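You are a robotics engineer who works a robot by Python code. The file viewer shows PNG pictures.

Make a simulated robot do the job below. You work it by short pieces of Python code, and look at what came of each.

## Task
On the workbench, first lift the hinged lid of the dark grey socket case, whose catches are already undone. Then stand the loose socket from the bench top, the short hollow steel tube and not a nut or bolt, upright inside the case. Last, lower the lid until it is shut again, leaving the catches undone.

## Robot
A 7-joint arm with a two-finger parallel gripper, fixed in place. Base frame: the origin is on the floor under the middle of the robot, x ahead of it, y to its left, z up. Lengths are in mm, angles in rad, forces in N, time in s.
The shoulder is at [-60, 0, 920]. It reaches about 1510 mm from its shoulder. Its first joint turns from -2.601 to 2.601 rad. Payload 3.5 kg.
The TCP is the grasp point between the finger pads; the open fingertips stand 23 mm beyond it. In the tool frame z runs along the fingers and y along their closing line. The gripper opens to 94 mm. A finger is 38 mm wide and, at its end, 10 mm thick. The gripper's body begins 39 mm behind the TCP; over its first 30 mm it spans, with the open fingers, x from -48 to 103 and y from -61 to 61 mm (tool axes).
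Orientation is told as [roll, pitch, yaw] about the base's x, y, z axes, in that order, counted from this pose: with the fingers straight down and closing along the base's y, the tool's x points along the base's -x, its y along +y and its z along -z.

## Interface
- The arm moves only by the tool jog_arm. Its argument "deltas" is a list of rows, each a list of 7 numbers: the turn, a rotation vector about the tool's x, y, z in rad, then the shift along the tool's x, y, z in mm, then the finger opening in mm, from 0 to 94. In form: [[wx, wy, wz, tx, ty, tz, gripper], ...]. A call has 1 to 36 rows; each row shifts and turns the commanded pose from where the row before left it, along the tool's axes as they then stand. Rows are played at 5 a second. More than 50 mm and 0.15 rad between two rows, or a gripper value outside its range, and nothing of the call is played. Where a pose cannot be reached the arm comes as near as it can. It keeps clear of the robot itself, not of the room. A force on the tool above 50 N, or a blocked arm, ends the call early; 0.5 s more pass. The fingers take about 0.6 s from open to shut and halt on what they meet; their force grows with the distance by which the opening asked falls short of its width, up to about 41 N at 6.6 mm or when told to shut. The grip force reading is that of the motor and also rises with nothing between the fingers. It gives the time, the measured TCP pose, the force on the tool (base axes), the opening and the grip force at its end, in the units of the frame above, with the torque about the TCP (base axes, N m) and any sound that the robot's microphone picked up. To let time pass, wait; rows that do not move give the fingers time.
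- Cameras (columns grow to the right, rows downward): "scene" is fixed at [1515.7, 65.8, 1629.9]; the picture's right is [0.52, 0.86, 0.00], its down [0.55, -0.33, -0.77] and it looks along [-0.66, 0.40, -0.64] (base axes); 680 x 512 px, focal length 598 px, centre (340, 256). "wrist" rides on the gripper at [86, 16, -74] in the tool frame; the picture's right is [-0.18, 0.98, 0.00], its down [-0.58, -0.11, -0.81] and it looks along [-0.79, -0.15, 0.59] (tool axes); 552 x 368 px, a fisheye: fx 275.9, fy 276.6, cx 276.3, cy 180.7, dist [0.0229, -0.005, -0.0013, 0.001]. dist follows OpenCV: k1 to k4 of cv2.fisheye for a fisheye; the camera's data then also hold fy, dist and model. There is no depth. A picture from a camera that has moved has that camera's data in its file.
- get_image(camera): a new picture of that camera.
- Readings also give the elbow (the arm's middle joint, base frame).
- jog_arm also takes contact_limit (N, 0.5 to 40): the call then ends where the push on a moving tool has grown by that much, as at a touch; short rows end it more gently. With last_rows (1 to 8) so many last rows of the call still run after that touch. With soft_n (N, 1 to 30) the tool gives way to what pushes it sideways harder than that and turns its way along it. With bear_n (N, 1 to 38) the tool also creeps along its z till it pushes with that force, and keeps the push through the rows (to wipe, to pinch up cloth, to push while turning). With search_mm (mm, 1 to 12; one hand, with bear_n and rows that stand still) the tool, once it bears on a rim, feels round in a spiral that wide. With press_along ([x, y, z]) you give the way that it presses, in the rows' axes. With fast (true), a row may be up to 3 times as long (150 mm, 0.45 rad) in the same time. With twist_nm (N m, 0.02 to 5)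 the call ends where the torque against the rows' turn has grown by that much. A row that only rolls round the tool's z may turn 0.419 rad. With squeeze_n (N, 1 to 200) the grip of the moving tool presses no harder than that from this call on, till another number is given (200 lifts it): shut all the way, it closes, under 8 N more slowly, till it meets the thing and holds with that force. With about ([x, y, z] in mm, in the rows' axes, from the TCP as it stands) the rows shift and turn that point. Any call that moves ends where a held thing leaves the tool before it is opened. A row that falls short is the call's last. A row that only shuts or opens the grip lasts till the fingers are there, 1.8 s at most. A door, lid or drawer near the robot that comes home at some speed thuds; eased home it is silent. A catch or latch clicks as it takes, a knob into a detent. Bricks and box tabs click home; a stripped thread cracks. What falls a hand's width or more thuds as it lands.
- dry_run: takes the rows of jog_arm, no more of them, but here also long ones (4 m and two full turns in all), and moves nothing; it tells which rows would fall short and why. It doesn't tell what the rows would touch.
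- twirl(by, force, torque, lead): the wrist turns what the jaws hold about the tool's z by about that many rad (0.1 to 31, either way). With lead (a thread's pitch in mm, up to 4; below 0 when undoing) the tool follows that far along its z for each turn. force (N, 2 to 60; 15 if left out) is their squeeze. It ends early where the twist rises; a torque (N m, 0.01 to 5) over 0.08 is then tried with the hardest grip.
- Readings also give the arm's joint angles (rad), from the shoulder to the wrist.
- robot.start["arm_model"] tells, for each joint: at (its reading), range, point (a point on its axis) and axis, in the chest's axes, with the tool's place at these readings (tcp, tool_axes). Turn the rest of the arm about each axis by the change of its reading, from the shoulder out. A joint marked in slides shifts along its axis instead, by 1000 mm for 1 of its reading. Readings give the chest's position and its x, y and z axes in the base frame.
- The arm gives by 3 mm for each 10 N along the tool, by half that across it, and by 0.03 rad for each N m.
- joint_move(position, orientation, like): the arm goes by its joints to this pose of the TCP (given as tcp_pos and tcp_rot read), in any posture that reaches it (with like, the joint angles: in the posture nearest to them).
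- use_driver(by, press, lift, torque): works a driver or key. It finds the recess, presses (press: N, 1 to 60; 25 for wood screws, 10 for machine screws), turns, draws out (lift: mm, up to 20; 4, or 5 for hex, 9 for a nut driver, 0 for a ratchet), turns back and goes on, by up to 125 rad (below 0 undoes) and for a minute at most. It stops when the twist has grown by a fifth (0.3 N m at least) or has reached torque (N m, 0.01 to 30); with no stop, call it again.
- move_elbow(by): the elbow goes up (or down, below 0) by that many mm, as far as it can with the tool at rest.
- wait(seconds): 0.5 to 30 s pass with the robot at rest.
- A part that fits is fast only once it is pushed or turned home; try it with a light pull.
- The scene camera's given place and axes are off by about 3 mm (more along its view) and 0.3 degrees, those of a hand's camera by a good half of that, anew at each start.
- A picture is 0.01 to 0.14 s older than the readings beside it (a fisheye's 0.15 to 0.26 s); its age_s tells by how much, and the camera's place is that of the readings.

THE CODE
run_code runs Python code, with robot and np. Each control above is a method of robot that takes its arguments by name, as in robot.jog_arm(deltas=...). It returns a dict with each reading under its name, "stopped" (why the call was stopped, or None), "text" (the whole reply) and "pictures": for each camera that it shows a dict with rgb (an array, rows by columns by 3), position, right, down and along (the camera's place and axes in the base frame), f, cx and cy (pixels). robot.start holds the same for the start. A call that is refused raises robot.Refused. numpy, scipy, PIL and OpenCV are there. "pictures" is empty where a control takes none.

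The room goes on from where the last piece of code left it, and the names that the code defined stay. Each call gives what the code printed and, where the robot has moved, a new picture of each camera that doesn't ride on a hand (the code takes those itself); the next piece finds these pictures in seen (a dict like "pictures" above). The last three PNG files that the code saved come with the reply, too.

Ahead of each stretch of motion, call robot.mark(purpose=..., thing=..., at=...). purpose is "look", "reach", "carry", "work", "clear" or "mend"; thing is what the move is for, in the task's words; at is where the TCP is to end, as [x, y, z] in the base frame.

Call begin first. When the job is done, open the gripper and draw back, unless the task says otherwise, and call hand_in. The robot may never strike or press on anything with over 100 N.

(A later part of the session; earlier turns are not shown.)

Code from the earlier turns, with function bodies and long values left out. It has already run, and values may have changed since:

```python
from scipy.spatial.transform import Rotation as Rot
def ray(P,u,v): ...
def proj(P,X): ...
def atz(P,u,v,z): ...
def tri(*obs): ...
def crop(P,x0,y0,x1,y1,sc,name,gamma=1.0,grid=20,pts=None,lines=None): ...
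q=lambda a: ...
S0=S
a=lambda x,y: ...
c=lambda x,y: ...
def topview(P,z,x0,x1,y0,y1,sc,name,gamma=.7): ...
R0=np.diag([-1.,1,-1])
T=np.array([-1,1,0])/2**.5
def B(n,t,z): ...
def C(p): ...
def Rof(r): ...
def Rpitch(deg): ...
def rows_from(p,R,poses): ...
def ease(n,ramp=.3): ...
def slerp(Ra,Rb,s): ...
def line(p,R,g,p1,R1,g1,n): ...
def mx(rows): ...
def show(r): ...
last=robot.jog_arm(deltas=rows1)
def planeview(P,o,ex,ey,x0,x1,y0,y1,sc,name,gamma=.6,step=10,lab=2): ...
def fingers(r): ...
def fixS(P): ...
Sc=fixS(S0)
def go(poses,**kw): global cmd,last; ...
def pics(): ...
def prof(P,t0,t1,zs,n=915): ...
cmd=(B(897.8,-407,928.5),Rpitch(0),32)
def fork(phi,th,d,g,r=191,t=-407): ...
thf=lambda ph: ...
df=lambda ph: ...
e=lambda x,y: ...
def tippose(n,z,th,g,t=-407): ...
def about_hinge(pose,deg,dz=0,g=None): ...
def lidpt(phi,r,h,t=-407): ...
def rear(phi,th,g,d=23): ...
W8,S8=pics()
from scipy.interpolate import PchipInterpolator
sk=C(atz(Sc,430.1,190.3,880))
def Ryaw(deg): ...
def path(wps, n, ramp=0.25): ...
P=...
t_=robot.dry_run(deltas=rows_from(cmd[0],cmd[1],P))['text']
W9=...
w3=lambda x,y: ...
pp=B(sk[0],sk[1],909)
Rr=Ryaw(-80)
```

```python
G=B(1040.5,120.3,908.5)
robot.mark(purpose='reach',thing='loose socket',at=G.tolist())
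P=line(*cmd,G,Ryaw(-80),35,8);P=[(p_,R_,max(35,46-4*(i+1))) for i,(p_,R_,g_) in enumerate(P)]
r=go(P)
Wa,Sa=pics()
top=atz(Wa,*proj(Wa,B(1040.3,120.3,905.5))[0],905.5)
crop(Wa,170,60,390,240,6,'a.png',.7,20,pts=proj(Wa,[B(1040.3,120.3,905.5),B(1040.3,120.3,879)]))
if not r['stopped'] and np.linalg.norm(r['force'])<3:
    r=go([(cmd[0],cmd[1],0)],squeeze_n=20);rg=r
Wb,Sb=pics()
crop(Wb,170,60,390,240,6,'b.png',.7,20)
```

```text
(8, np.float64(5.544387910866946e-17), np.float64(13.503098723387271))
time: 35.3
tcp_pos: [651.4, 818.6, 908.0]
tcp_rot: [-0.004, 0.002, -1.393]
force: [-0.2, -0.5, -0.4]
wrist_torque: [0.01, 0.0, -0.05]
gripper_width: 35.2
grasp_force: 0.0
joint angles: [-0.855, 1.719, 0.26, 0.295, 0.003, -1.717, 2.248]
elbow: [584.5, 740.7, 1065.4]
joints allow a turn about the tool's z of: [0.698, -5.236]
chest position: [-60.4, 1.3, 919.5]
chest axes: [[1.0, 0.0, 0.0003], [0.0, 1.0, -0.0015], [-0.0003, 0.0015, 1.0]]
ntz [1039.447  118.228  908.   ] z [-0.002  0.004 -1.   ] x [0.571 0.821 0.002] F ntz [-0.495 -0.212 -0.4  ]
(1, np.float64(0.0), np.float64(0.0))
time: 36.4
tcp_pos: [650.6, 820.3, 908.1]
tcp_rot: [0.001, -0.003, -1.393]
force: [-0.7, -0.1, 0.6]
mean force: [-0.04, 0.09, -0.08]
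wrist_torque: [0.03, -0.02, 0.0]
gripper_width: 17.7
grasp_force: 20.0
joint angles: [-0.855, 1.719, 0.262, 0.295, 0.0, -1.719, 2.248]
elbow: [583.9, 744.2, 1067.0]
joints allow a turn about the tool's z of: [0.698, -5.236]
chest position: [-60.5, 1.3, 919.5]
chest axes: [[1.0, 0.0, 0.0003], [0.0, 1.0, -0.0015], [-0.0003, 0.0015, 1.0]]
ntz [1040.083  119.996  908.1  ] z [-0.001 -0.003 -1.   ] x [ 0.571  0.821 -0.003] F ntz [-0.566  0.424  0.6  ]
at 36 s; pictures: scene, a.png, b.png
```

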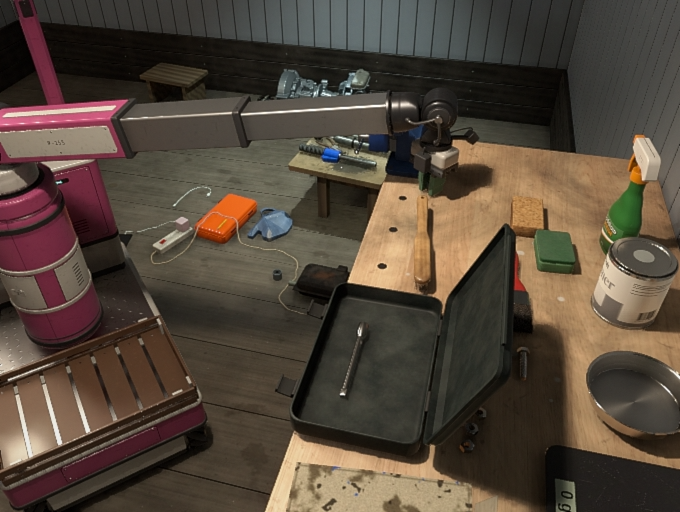

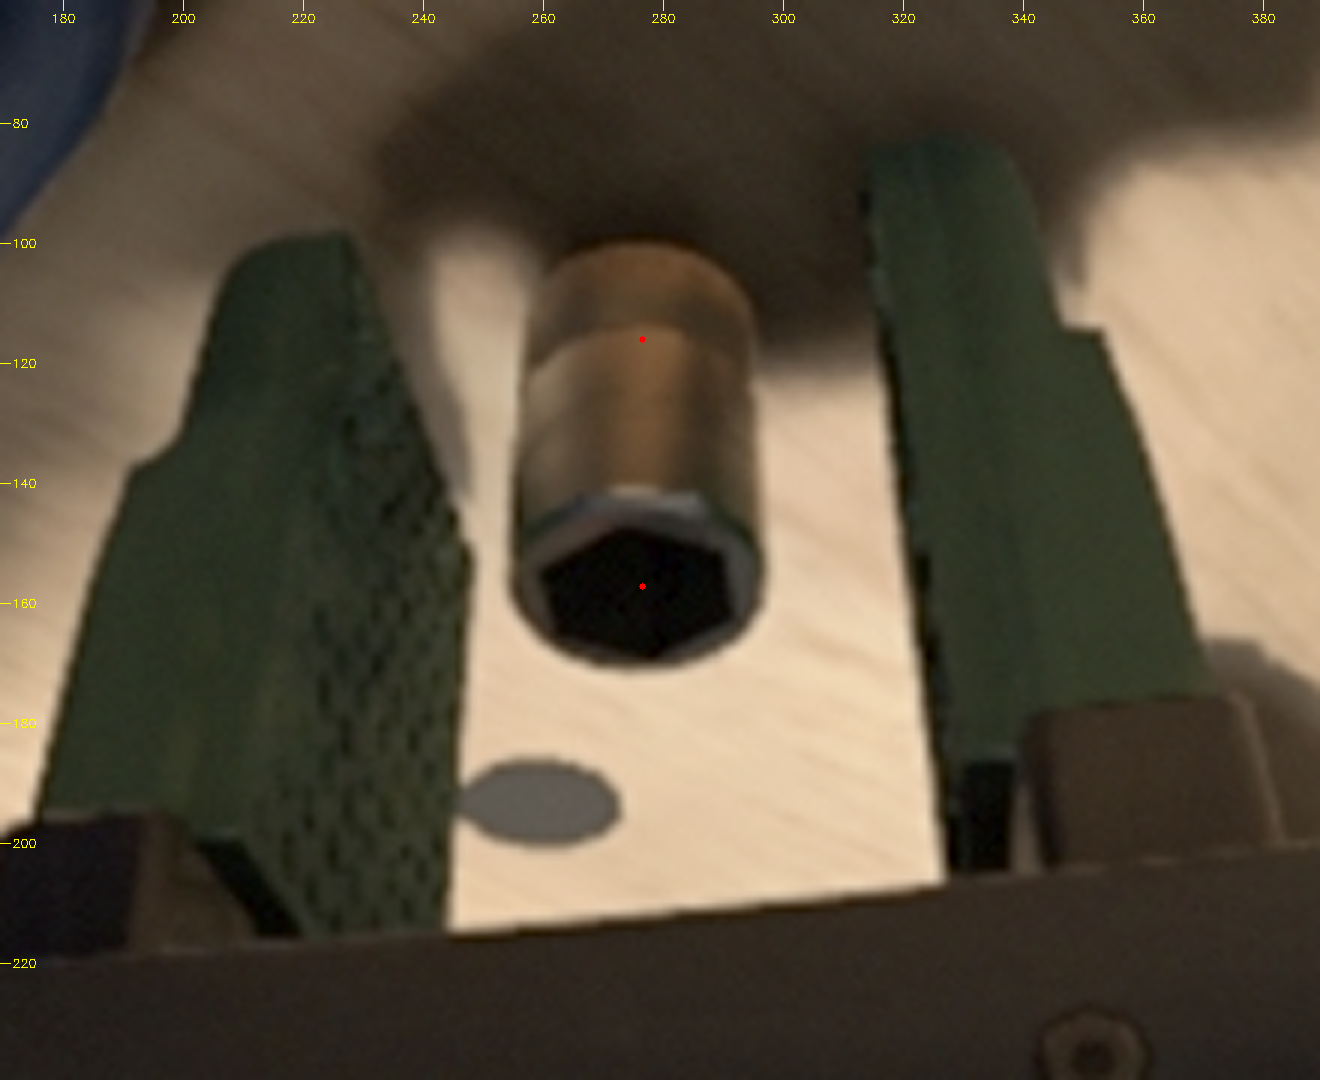

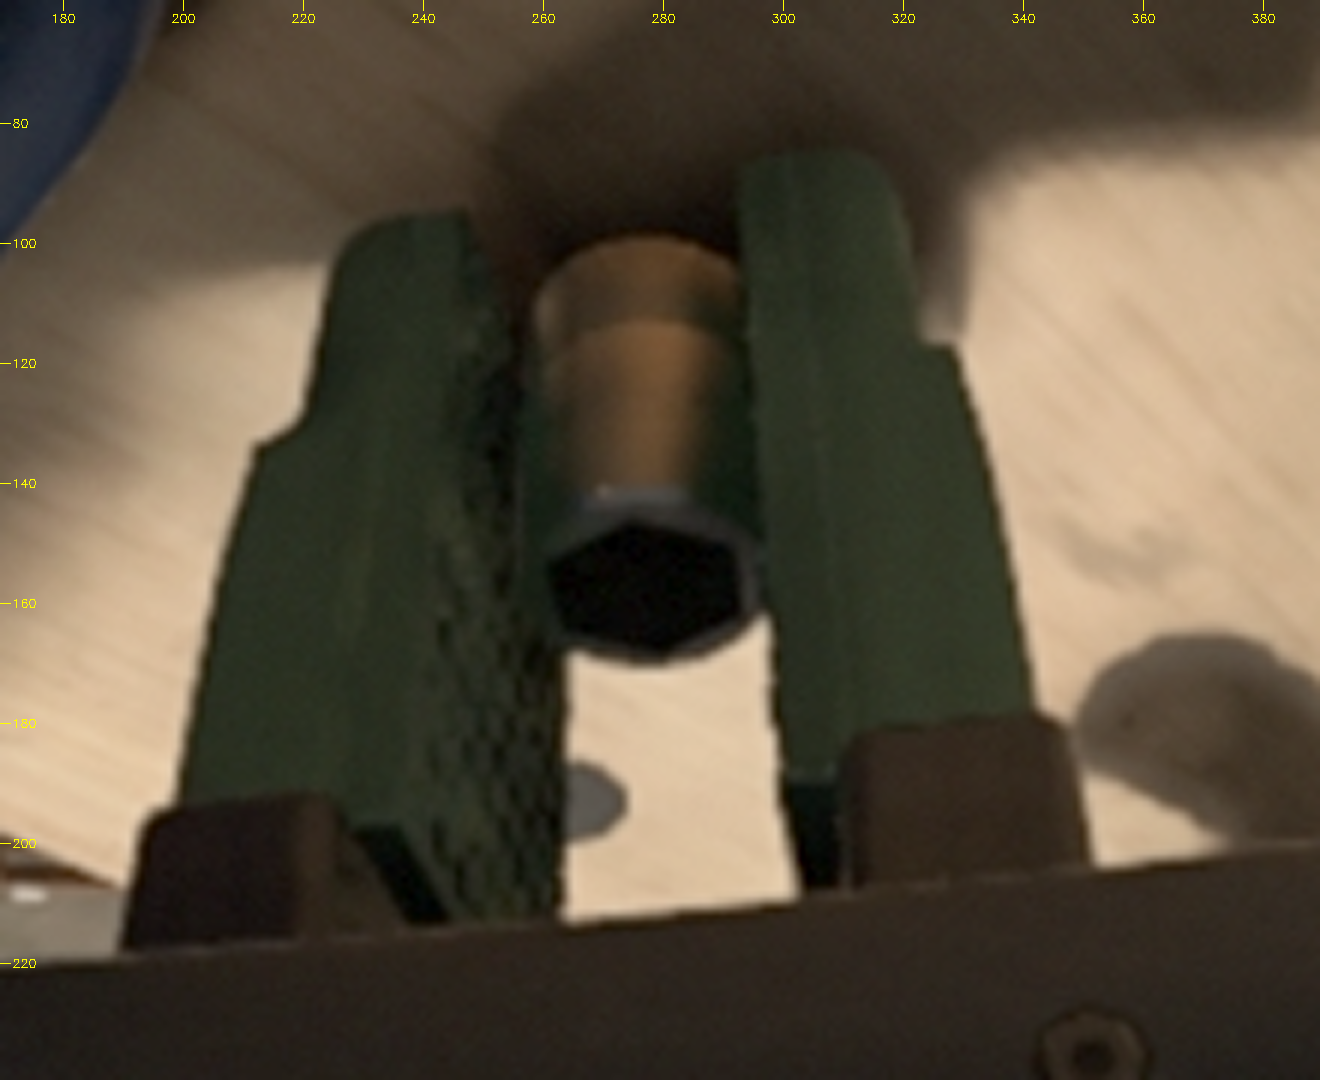

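```python
s5=lambda x,y:(260+x/5-.5,200+y/5-.5)
print('bar',C(atz(S8,*s5(518,625),892)),C(atz(S8,*s5(412,970),888)))
D=(1044,-405)
P=path([(B(1040.5,117,950),Ryaw(-80),0),(B(1041,60,990),Ryaw(-76),0),(B(1042,-150,998),Ryaw(-57),0),(B(1044,-330,985),Ryaw(-45),0),(B(1044,-398,950),Ryaw(-45),0),(B(*D,920),Ryaw(-45),0)],20)
t_=robot.dry_run(deltas=rows_from(cmd[0],cmd[1],P))['text'];print(t_)
if 'every row' in t_:
    robot.mark(purpose='carry',thing='loose socket',at=B(*D,911).tolist())
    r=go(P)
    if not r['stopped']:
        r=go([(B(*D,z),Ryaw(-45),0) for z in [918,916,914.5,913.3,912.2,911.2,910.2,909.2,908.2,907.2]],contact_limit=3)
Wc,Sc2=pics()
crop(Wc,0,0,552,368,3,'b.png',.6,50)
crop(Sc2,260,200,540,470,5,'c.png',.5,20)
```

```text
bar [ 984.965 -332.766  892.   ] [ 983.67 -477.37  888.  ]
every row is in reach
(20, np.float64(0.06885323550200108), np.float64(41.50397163530482))
time: 41.5
tcp_pos: [1023.8, 452.0, 919.8]
tcp_rot: [-0.001, 0.001, -0.79]
force: [-0.2, -0.1, 0.0]
wrist_torque: [0.04, -0.04, 0.04]
gripper_width: 17.5
grasp_force: 18.3
joint angles: [-0.394, 1.717, 0.309, 0.339, 0.0, -1.719, 1.183]
elbow: [931.9, 411.2, 1079.6]
joints allow a turn about the tool's z of: [1.745, -4.189]
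chest position: [-60.2, 0.8, 919.5]
chest axes: [[1.0, 0.0, 0.0], [0.0, 1.0, -0.0009], [0.0, 0.0009, 1.0]]
ntz [1043.548 -404.324  919.8  ] z [-0.001  0.001 -1.   ] x [0.005 1.    0.001] F ntz [-0.212  0.071  0.   ]
(10, np.float64(3.982971557654191e-17), np.float64(2.0))
time: 43.8
tcp_pos: [1024.1, 450.6, 912.1]
tcp_rot: [-0.001, 0.001, -0.79]
force: [0.1, -0.1, 0.1]
wrist_torque: [0.01, 0.04, 0.01]
gripper_width: 17.5
grasp_force: 19.4
joint angles: [-0.393, 1.71, 0.307, 0.337, 0.0, -1.712, 1.182]
elbow: [931.0, 411.5, 1070.3]
joints allow a turn about the tool's z of: [1.745, -4.189]
chest position: [-60.2, 0.8, 919.5]
chest axes: [[1.0, 0.0, 0.0], [0.0, 1.0, -0.0009], [0.0, 0.0009, 1.0]]
stopped in row 9: the force on the tool changed by as much as was asked; the commanded pose now lies on the row's line, as far along as the tool got
ntz [1042.77  -405.526  912.1  ] z [-0.001  0.001 -1.   ] x [0.005 1.    0.001] F ntz [ 0.    -0.141  0.1  ]
at 44 s; pictures: scene, b.png, c.png
```

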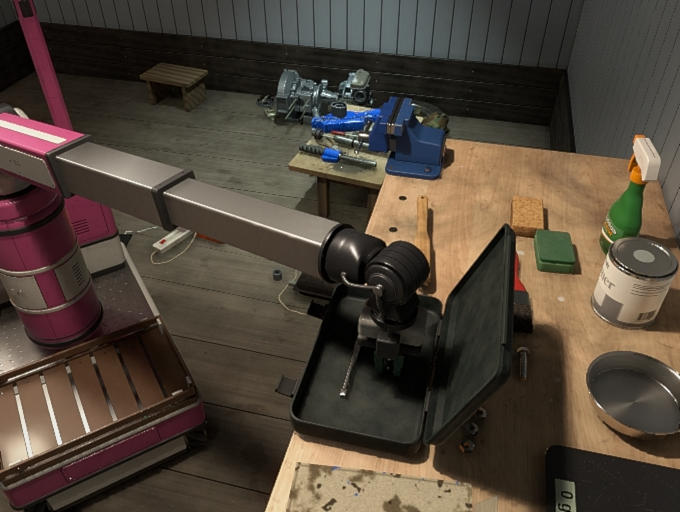

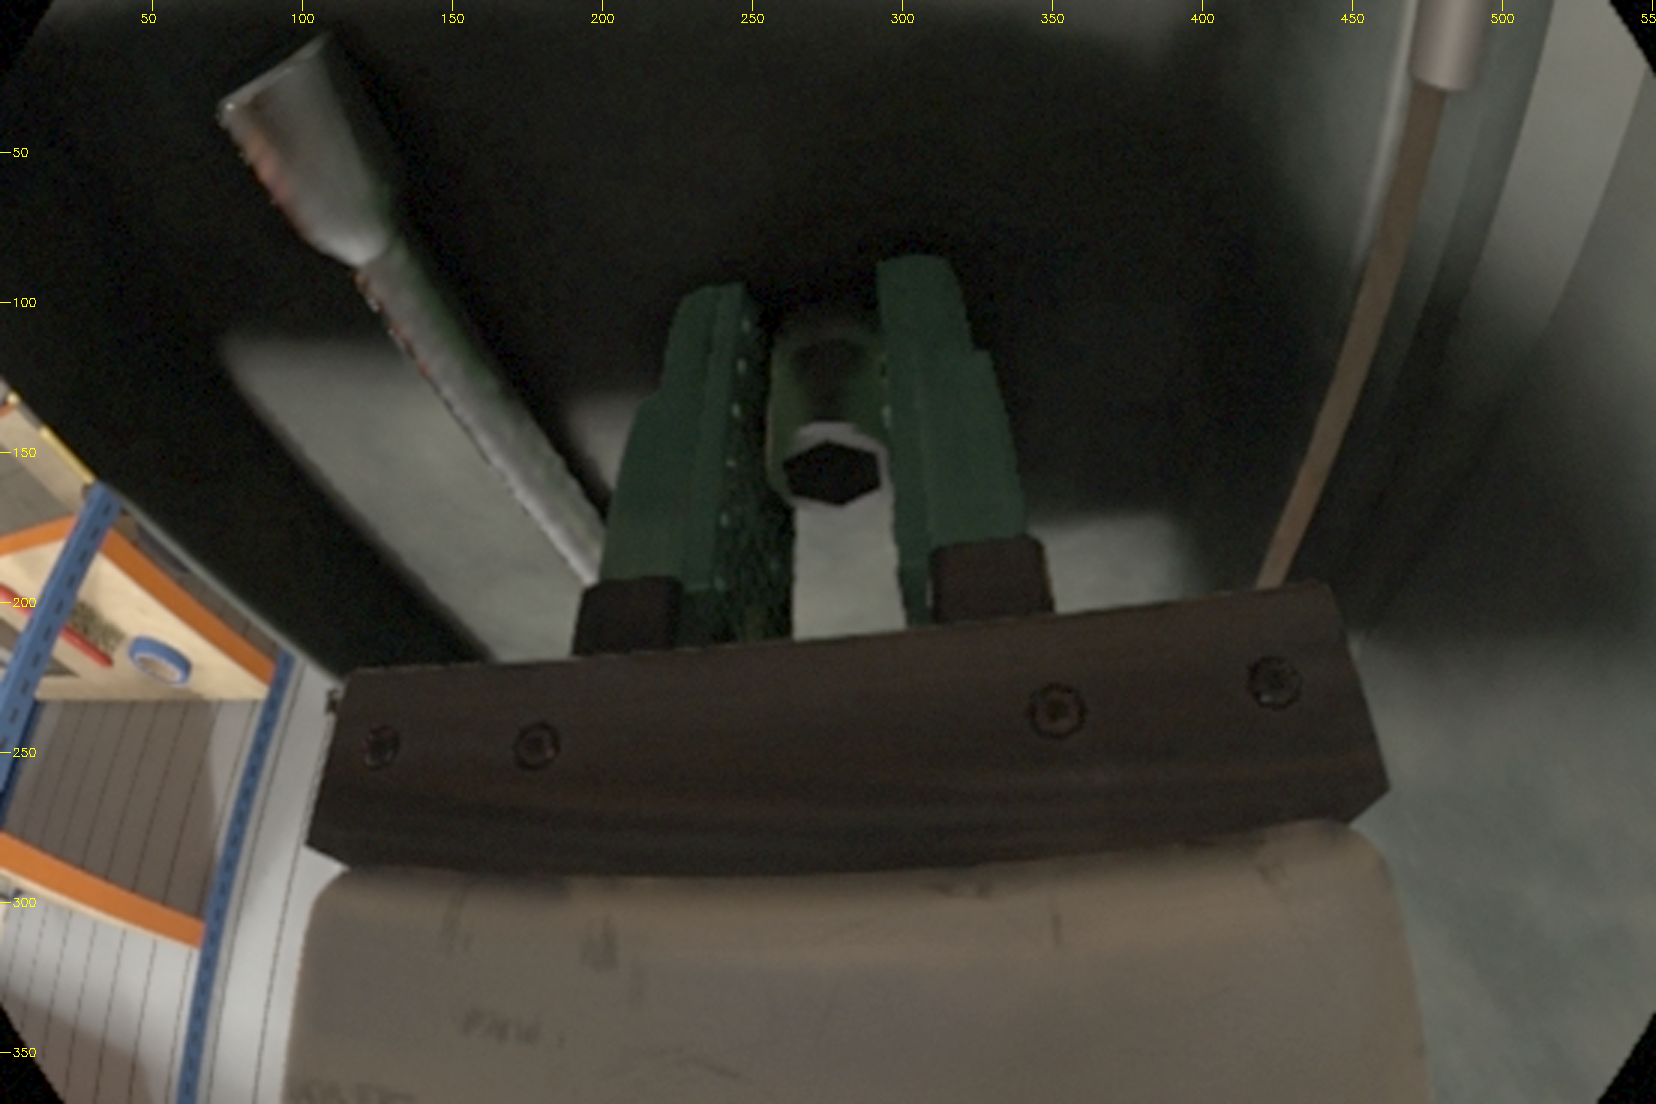

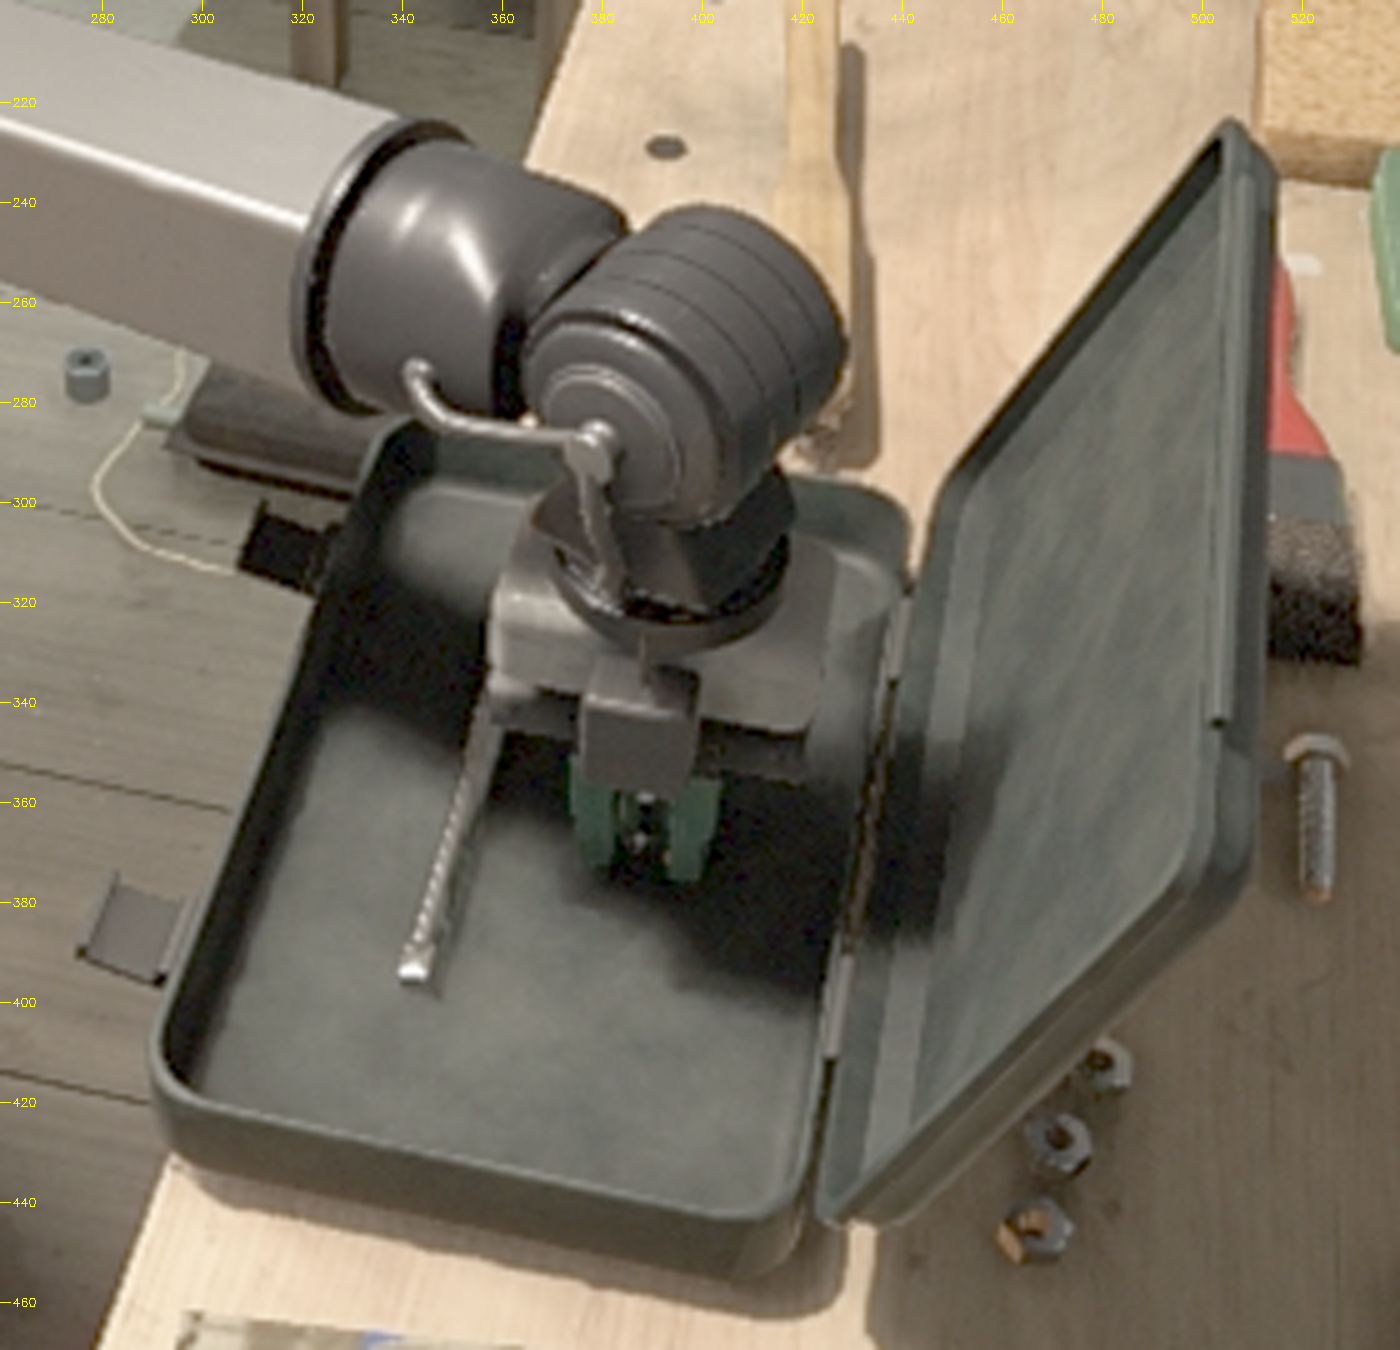

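```python
cmd=(B(*D,912),Ryaw(-45),0)
robot.mark(purpose='clear',thing='loose socket',at=B(1048,-405,985).tolist())
P=[(B(*D,911.3),Ryaw(-45),0),(B(*D,911.3),Ryaw(-45),40)]
P+=line(*P[-1],B(1048,-405,990),Ryaw(-45),50,6)
go(P)
Wd,Sd=pics()
crop(Wd,150,0,400,170,5,'b.png',.5,20)
crop(Sd,330,300,450,420,9,'c.png',.45,10)
```

```text
(8, np.float64(0.0), np.float64(18.663533592264493))
time: 46.0
tcp_pos: [1027.4, 453.7, 989.3]
tcp_rot: [-0.004, -0.002, -0.786]
force: [-0.3, 0.7, -0.1]
wrist_torque: [-0.02, 0.02, -0.02]
gripper_width: 50.7
grasp_force: 0.0
joint angles: [-0.396, 1.773, 0.318, 0.346, -0.005, -1.777, 1.178]
elbow: [935.2, 417.9, 1141.3]
joints allow a turn about the tool's z of: [1.745, -4.189]
chest position: [-60.2, 0.8, 919.5]
chest axes: [[1.0, 0.0, 0.0], [0.0, 1.0, -0.0009], [0.0, 0.0009, 1.0]]
ntz [1047.296 -405.667  989.3  ] z [-0.004 -0.002 -1.   ] x [ 0.001  1.    -0.002] F ntz [ 0.283  0.707 -0.1  ]
at 46 s; pictures: scene, b.png, c.png
```

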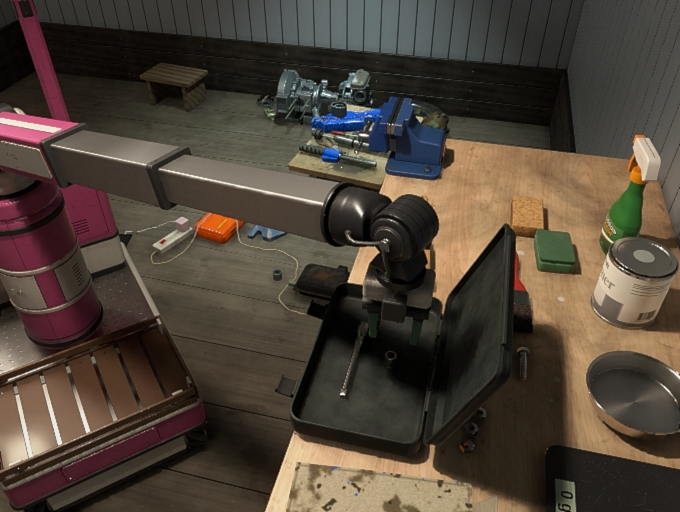

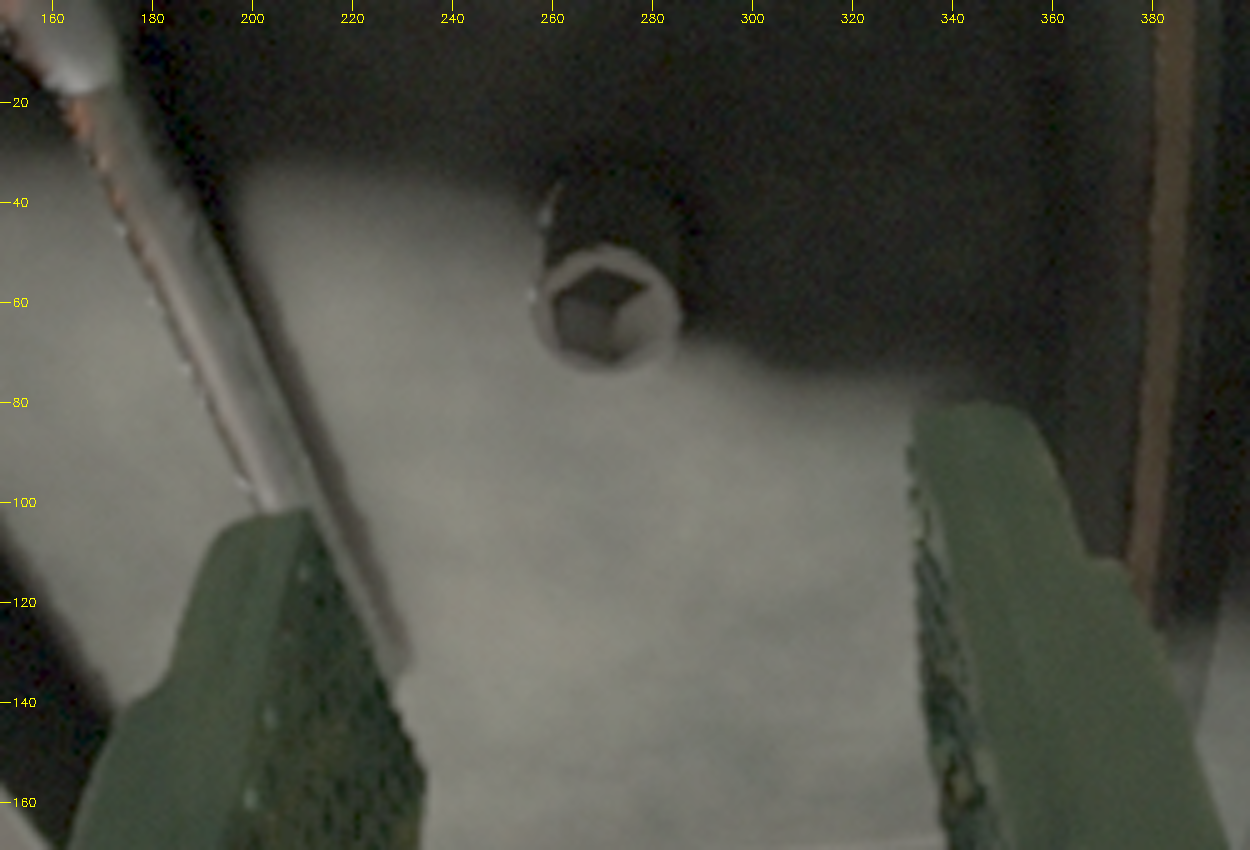

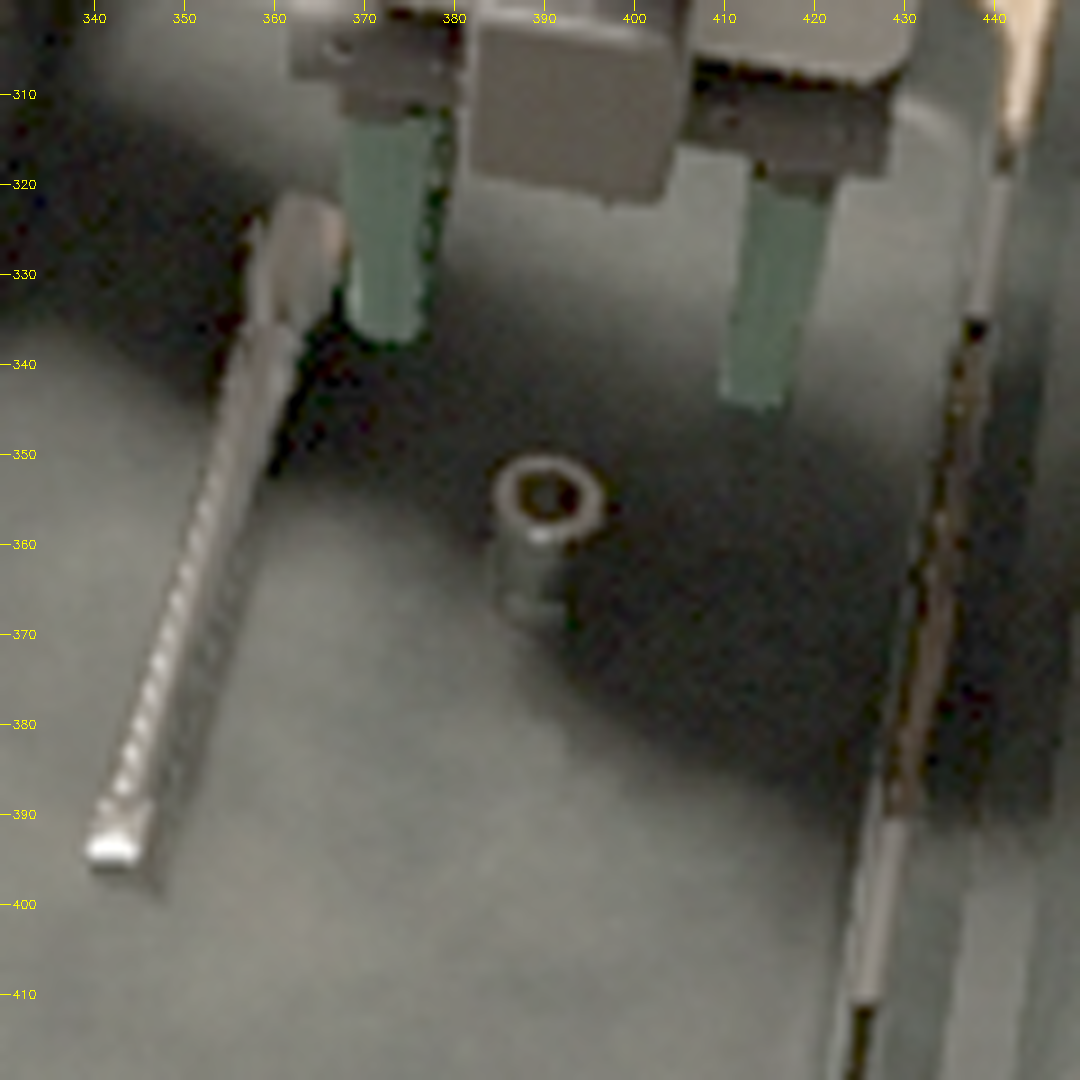

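```python
def att(P,u,v,t):
    o,d=ray(P,u,v);return o+d*(t-o@T)/(d@T)
print('lip end',C(att(Sc2,*s5(1218,720),-518)),'model',C(lidpt(110,199.5,3)),'hinge',C(atz(Sc2,*s5(831,1058),918)),'socket top',C(tri((Sd,390.5,354.7),(Wd,150+607/5-.5,311/5-.5))[0]))
P=path([(B(1075,-406,1080),Rpitch(85),54),(B(1130,-407,1142),Rpitch(78),58),(B(1168,-407,1146),Rpitch(76),58),(B(1180,-407,1120),Rpitch(78),58),(B(1181,-407,1085),Rpitch(80),58)],14)
rows=rows_from(cmd[0],cmd[1],P)
corn=[C(lidpt(110,r_,h_))[[0,2]] for r_,h_ in[(200,2),(200,5),(194,24),(193,0)]]
for p_,R_,g_ in P:
    pts=[C(p_+R_@np.array([0,s*(g_/2+k),zz]))[[0,2]] for s in(-1,1) for k in(0,10) for zz in(23,10,0,-10)]+[C(p_+R_@np.array([0,y_,-39]))[[0,2]] for y_ in range(-60,61,10)]
    print(C(p_),round(min(np.linalg.norm(x-y) for x in pts for y in corn),1))
print(robot.dry_run(deltas=rows)['text'],mx(rows))
```

```text
lip end [1189.15  -518.    1099.755] model [1184.552 -407.    1103.943] hinge [1111.759 -500.514  918.   ] socket top [1043.812 -402.724  909.804]
[1048.396 -405.038  994.05 ] 96.9
[1050.053 -405.153 1006.001] 87.8
[1054.205 -405.349 1025.238] 74.1
[1062.329 -405.631 1050.658] 59.6
[1072.247 -405.923 1074.197] 54.0
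[1084.371 -406.267 1097.534] 57.1
[1101.006 -406.678 1121.385] 37.5
[1120.818 -406.964 1138.54 ] 27.7
[1145.429 -407.    1144.297] 24.2
[1169.923 -407.    1145.363] 31.3
[1180.054 -407.    1119.058] 15.4
[1180.806 -407.    1100.567] 9.9
[1180.988 -407.    1088.957] 7.6
[1181. -407. 1085.] 7.3
every row is in reach (14, np.float64(0.04204274916785136), np.float64(29.082373666514496))
at 46 s; pictures: scene
```

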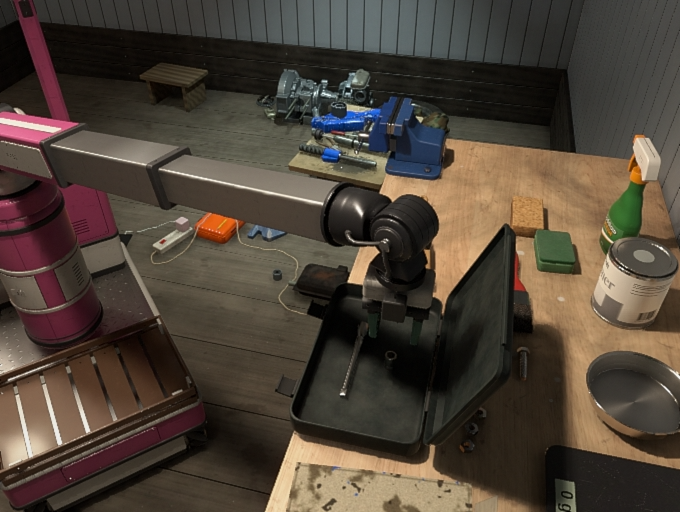

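```python
Hn,Hz=1113,917
P=path([(B(1078,-406,1080),Rpitch(85),54),(B(1134,-407,1140),Rpitch(78),58),(B(1174,-407,1144),Rpitch(75),58),(B(1186,-407,1118),Rpitch(77),58),(B(1187,-407,1083),Rpitch(79),58)],14)
t_=robot.dry_run(deltas=rows_from(cmd[0],cmd[1],P))['text'];print(t_)
if 'every row' in t_:
    robot.mark(purpose='reach',thing='lid of the socket case',at=P[-1][0].tolist())
    go(P)
    We,Se=pics()
    crop(We,0,0,552,368,2,'b.png',.5,50)
```

```text
every row is in reach
(14, np.float64(0.04147938787120984), np.float64(29.20779535485824))
time: 49.2
tcp_pos: [1126.5, 551.2, 1081.3]
tcp_rot: [0.191, -0.007, -0.783]
force: [-0.1, 1.0, 0.5]
wrist_torque: [0.02, -0.03, 0.02]
gripper_width: 57.7
grasp_force: 0.2
joint angles: [-0.426, 1.826, 0.377, 0.403, 0.063, -1.644, 1.22]
elbow: [1013.8, 487.9, 1225.3]
joints allow a turn about the tool's z of: [1.745, -4.189]
chest position: [-60.2, 0.9, 919.5]
chest axes: [[1.0, 0.0, 0.0], [0.0, 1.0, -0.0011], [0.0, 0.0011, 1.0]]
ntz [1186.313 -406.799 1081.3  ] z [ 0.19  -0.006 -0.982] x [-0.002  1.    -0.007] F ntz [0.636 0.778 0.5  ]
at 49 s; pictures: scene, b.png
```

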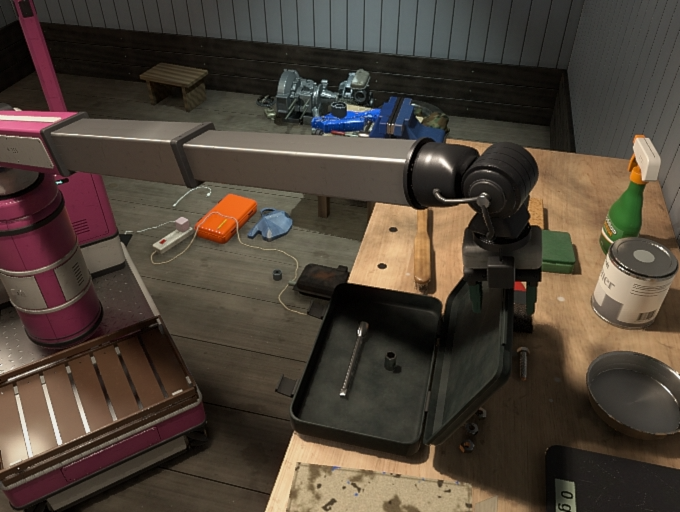

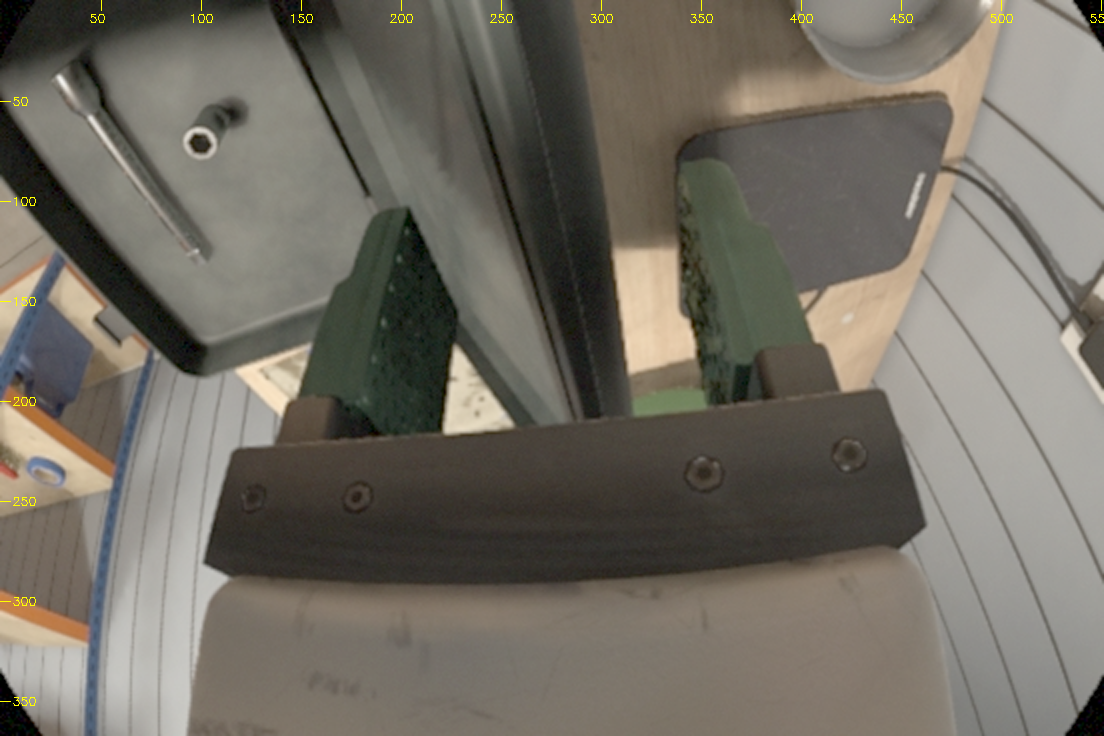

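```python
def front(phi,th,g,o):
    R=Rpitch(th);return (lidpt(phi,199.5,2)+R[:,1]*g/2-R[:,2]*(23-o),R,g)
wps=[rear(112,80,44,22),rear(105,81,33,22),rear(97,82,32,21),rear(88,82,32,19),front(75,77,32,30),front(65,70,32,26),front(55,63,32,22),front(45,56,32,17),front(37,50,32,13),front(30,44,32,11)]
print(np.array([C(w_[0]) for w_ in wps]))
P=path(wps,24,.22)
t_=robot.dry_run(deltas=rows_from(cmd[0],cmd[1],P))['text'];print(t_)
if 'every row' in t_:
    robot.mark(purpose='work',thing='lid of the socket case',at=front(-1,15,32,5)[0].tolist())
    go(P)
    print('tip',[C(x) for x in fingers(last)[0]][1])
    Wf,Sf=pics()
    crop(Wf,100,0,400,230,5,'b.png',.45,20)
    crop(Sf,240,210,460,470,5,'c.png',.5,20)
```

```text
[[1182.163 -407.    1078.005]
 [1166.903 -407.    1089.116]
 [1142.374 -407.    1098.564]
 [1113.094 -407.    1105.424]
 [1080.462 -407.    1106.998]
 [1046.561 -407.    1101.307]
 [1014.012 -407.    1089.723]
 [ 983.256 -407.    1073.403]
 [ 960.705 -407.    1056.604]
 [ 943.71  -407.    1038.327]]
every row is in reach
(24, np.float64(0.05137793776962442), np.float64(16.084887060430194))
time: 54.2
tcp_pos: [953.6, 378.1, 1037.8]
tcp_rot: [0.798, -0.003, -0.784]
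force: [0.0, -0.4, 0.1]
wrist_torque: [-0.02, 0.01, 0.01]
gripper_width: 33.0
grasp_force: 0.5
joint angles: [-0.304, 1.812, 0.218, 0.243, 0.379, -1.105, 1.042]
elbow: [774.0, 261.2, 1138.5]
joints allow a turn about the tool's z of: [1.92, -4.014]
chest position: [-60.3, 0.5, 919.5]
chest axes: [[1.0, 0.0, 0.0001], [0.0, 1.0, -0.0007], [-0.0001, 0.0007, 1.0]]
ntz [ 941.654 -406.94  1037.8  ] z [ 0.716 -0.001 -0.698] x [-0.001  1.    -0.003] F ntz [-0.283 -0.283  0.1  ]
tip [ 946.575 -388.017 1009.873]
at 54 s; pictures: scene, b.png, c.png
```

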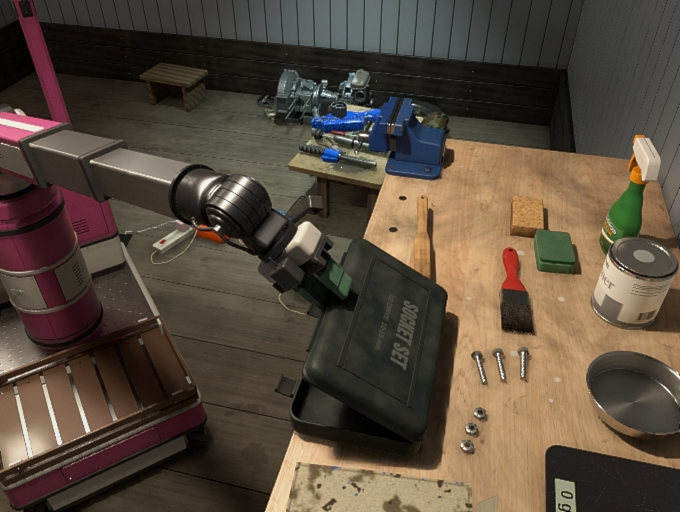

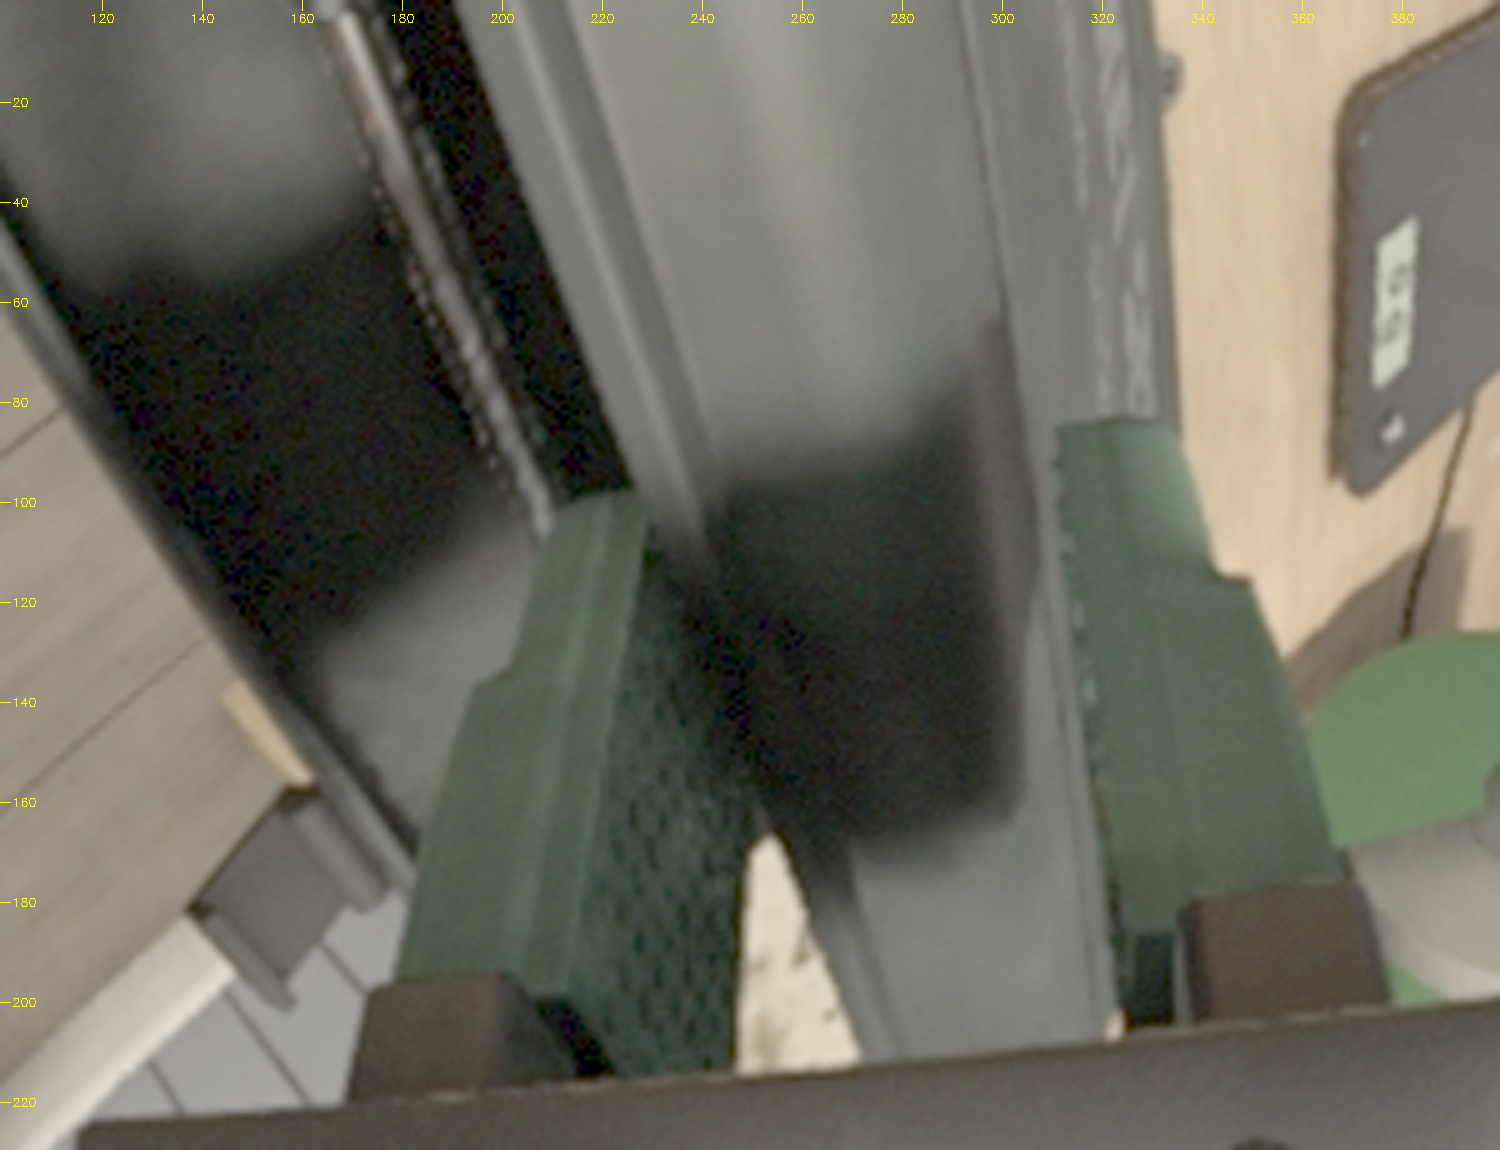

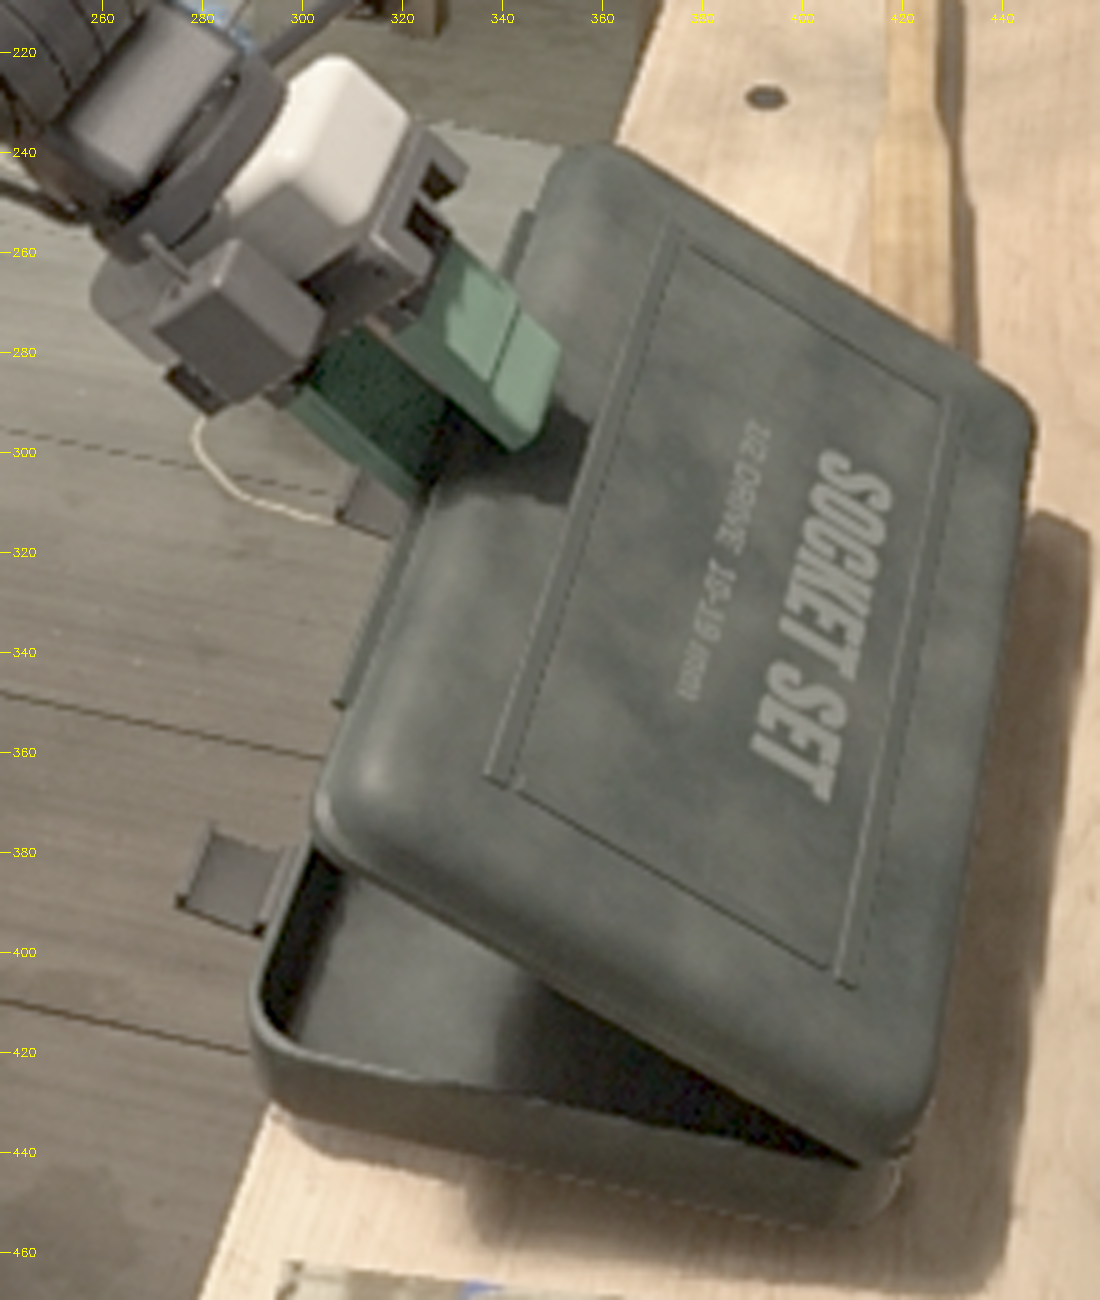

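```python
f5=lambda x,y:(240+x/5-.5,210+y/5-.5)
print('latch now',C(atz(Sf,*f5(178,906),899)),'was',C(atz(Sc,*a(93,795),899)),'latch2',C(atz(Sf,*f5(336,521),899)),C(atz(Sc,*a(286,326),899)))
E1=C(att(Sf,*f5(333,703),-515));E2=C(att(Sf,*f5(523,211),-300));print('lip top edge ends',E1,E2)
def toolray(P,r,u,v):
    o,d=ray(P,u,v);R=Rof(r);return R.T@(o-np.array(r['tcp_pos'])),R.T@d
for nm,(u,v) in dict(edge=(100+458/5-.5,0),edge2=(100+650/5-.5,525/5-.5),edge3=(100+860/5-.5,1060/5-.5),tip=(232,97)).items():
    o,d=toolray(Wf,last,u,v);print(nm,o+d*(-16.9-o[1])/d[1])
# the socket through the gap?
print(proj(Wf,[B(1043.5,-404,882),B(1043.5,-404,909)]))
crop(Wf,0,0,330,200,4,'b.png',.35,20)
```

```text
latch now [ 886.997 -504.697  899.   ] was [ 887.626 -507.009  899.   ] latch2 [ 887.115 -337.805  899.   ] [ 887.981 -337.919  899.   ]
lip top edge ends [ 943.186 -515.    1017.193] [ 943.392 -300.    1017.341]
edge [ 64.851 -16.9    21.843]
edge2 [ 17.087 -16.9    20.783]
edge3 [-75.063 -16.9    20.178]
tip [ 16.045 -16.9    27.626]
[[232.246  16.213]
 [250.927  18.831]]
at 54 s; pictures: b.png
```

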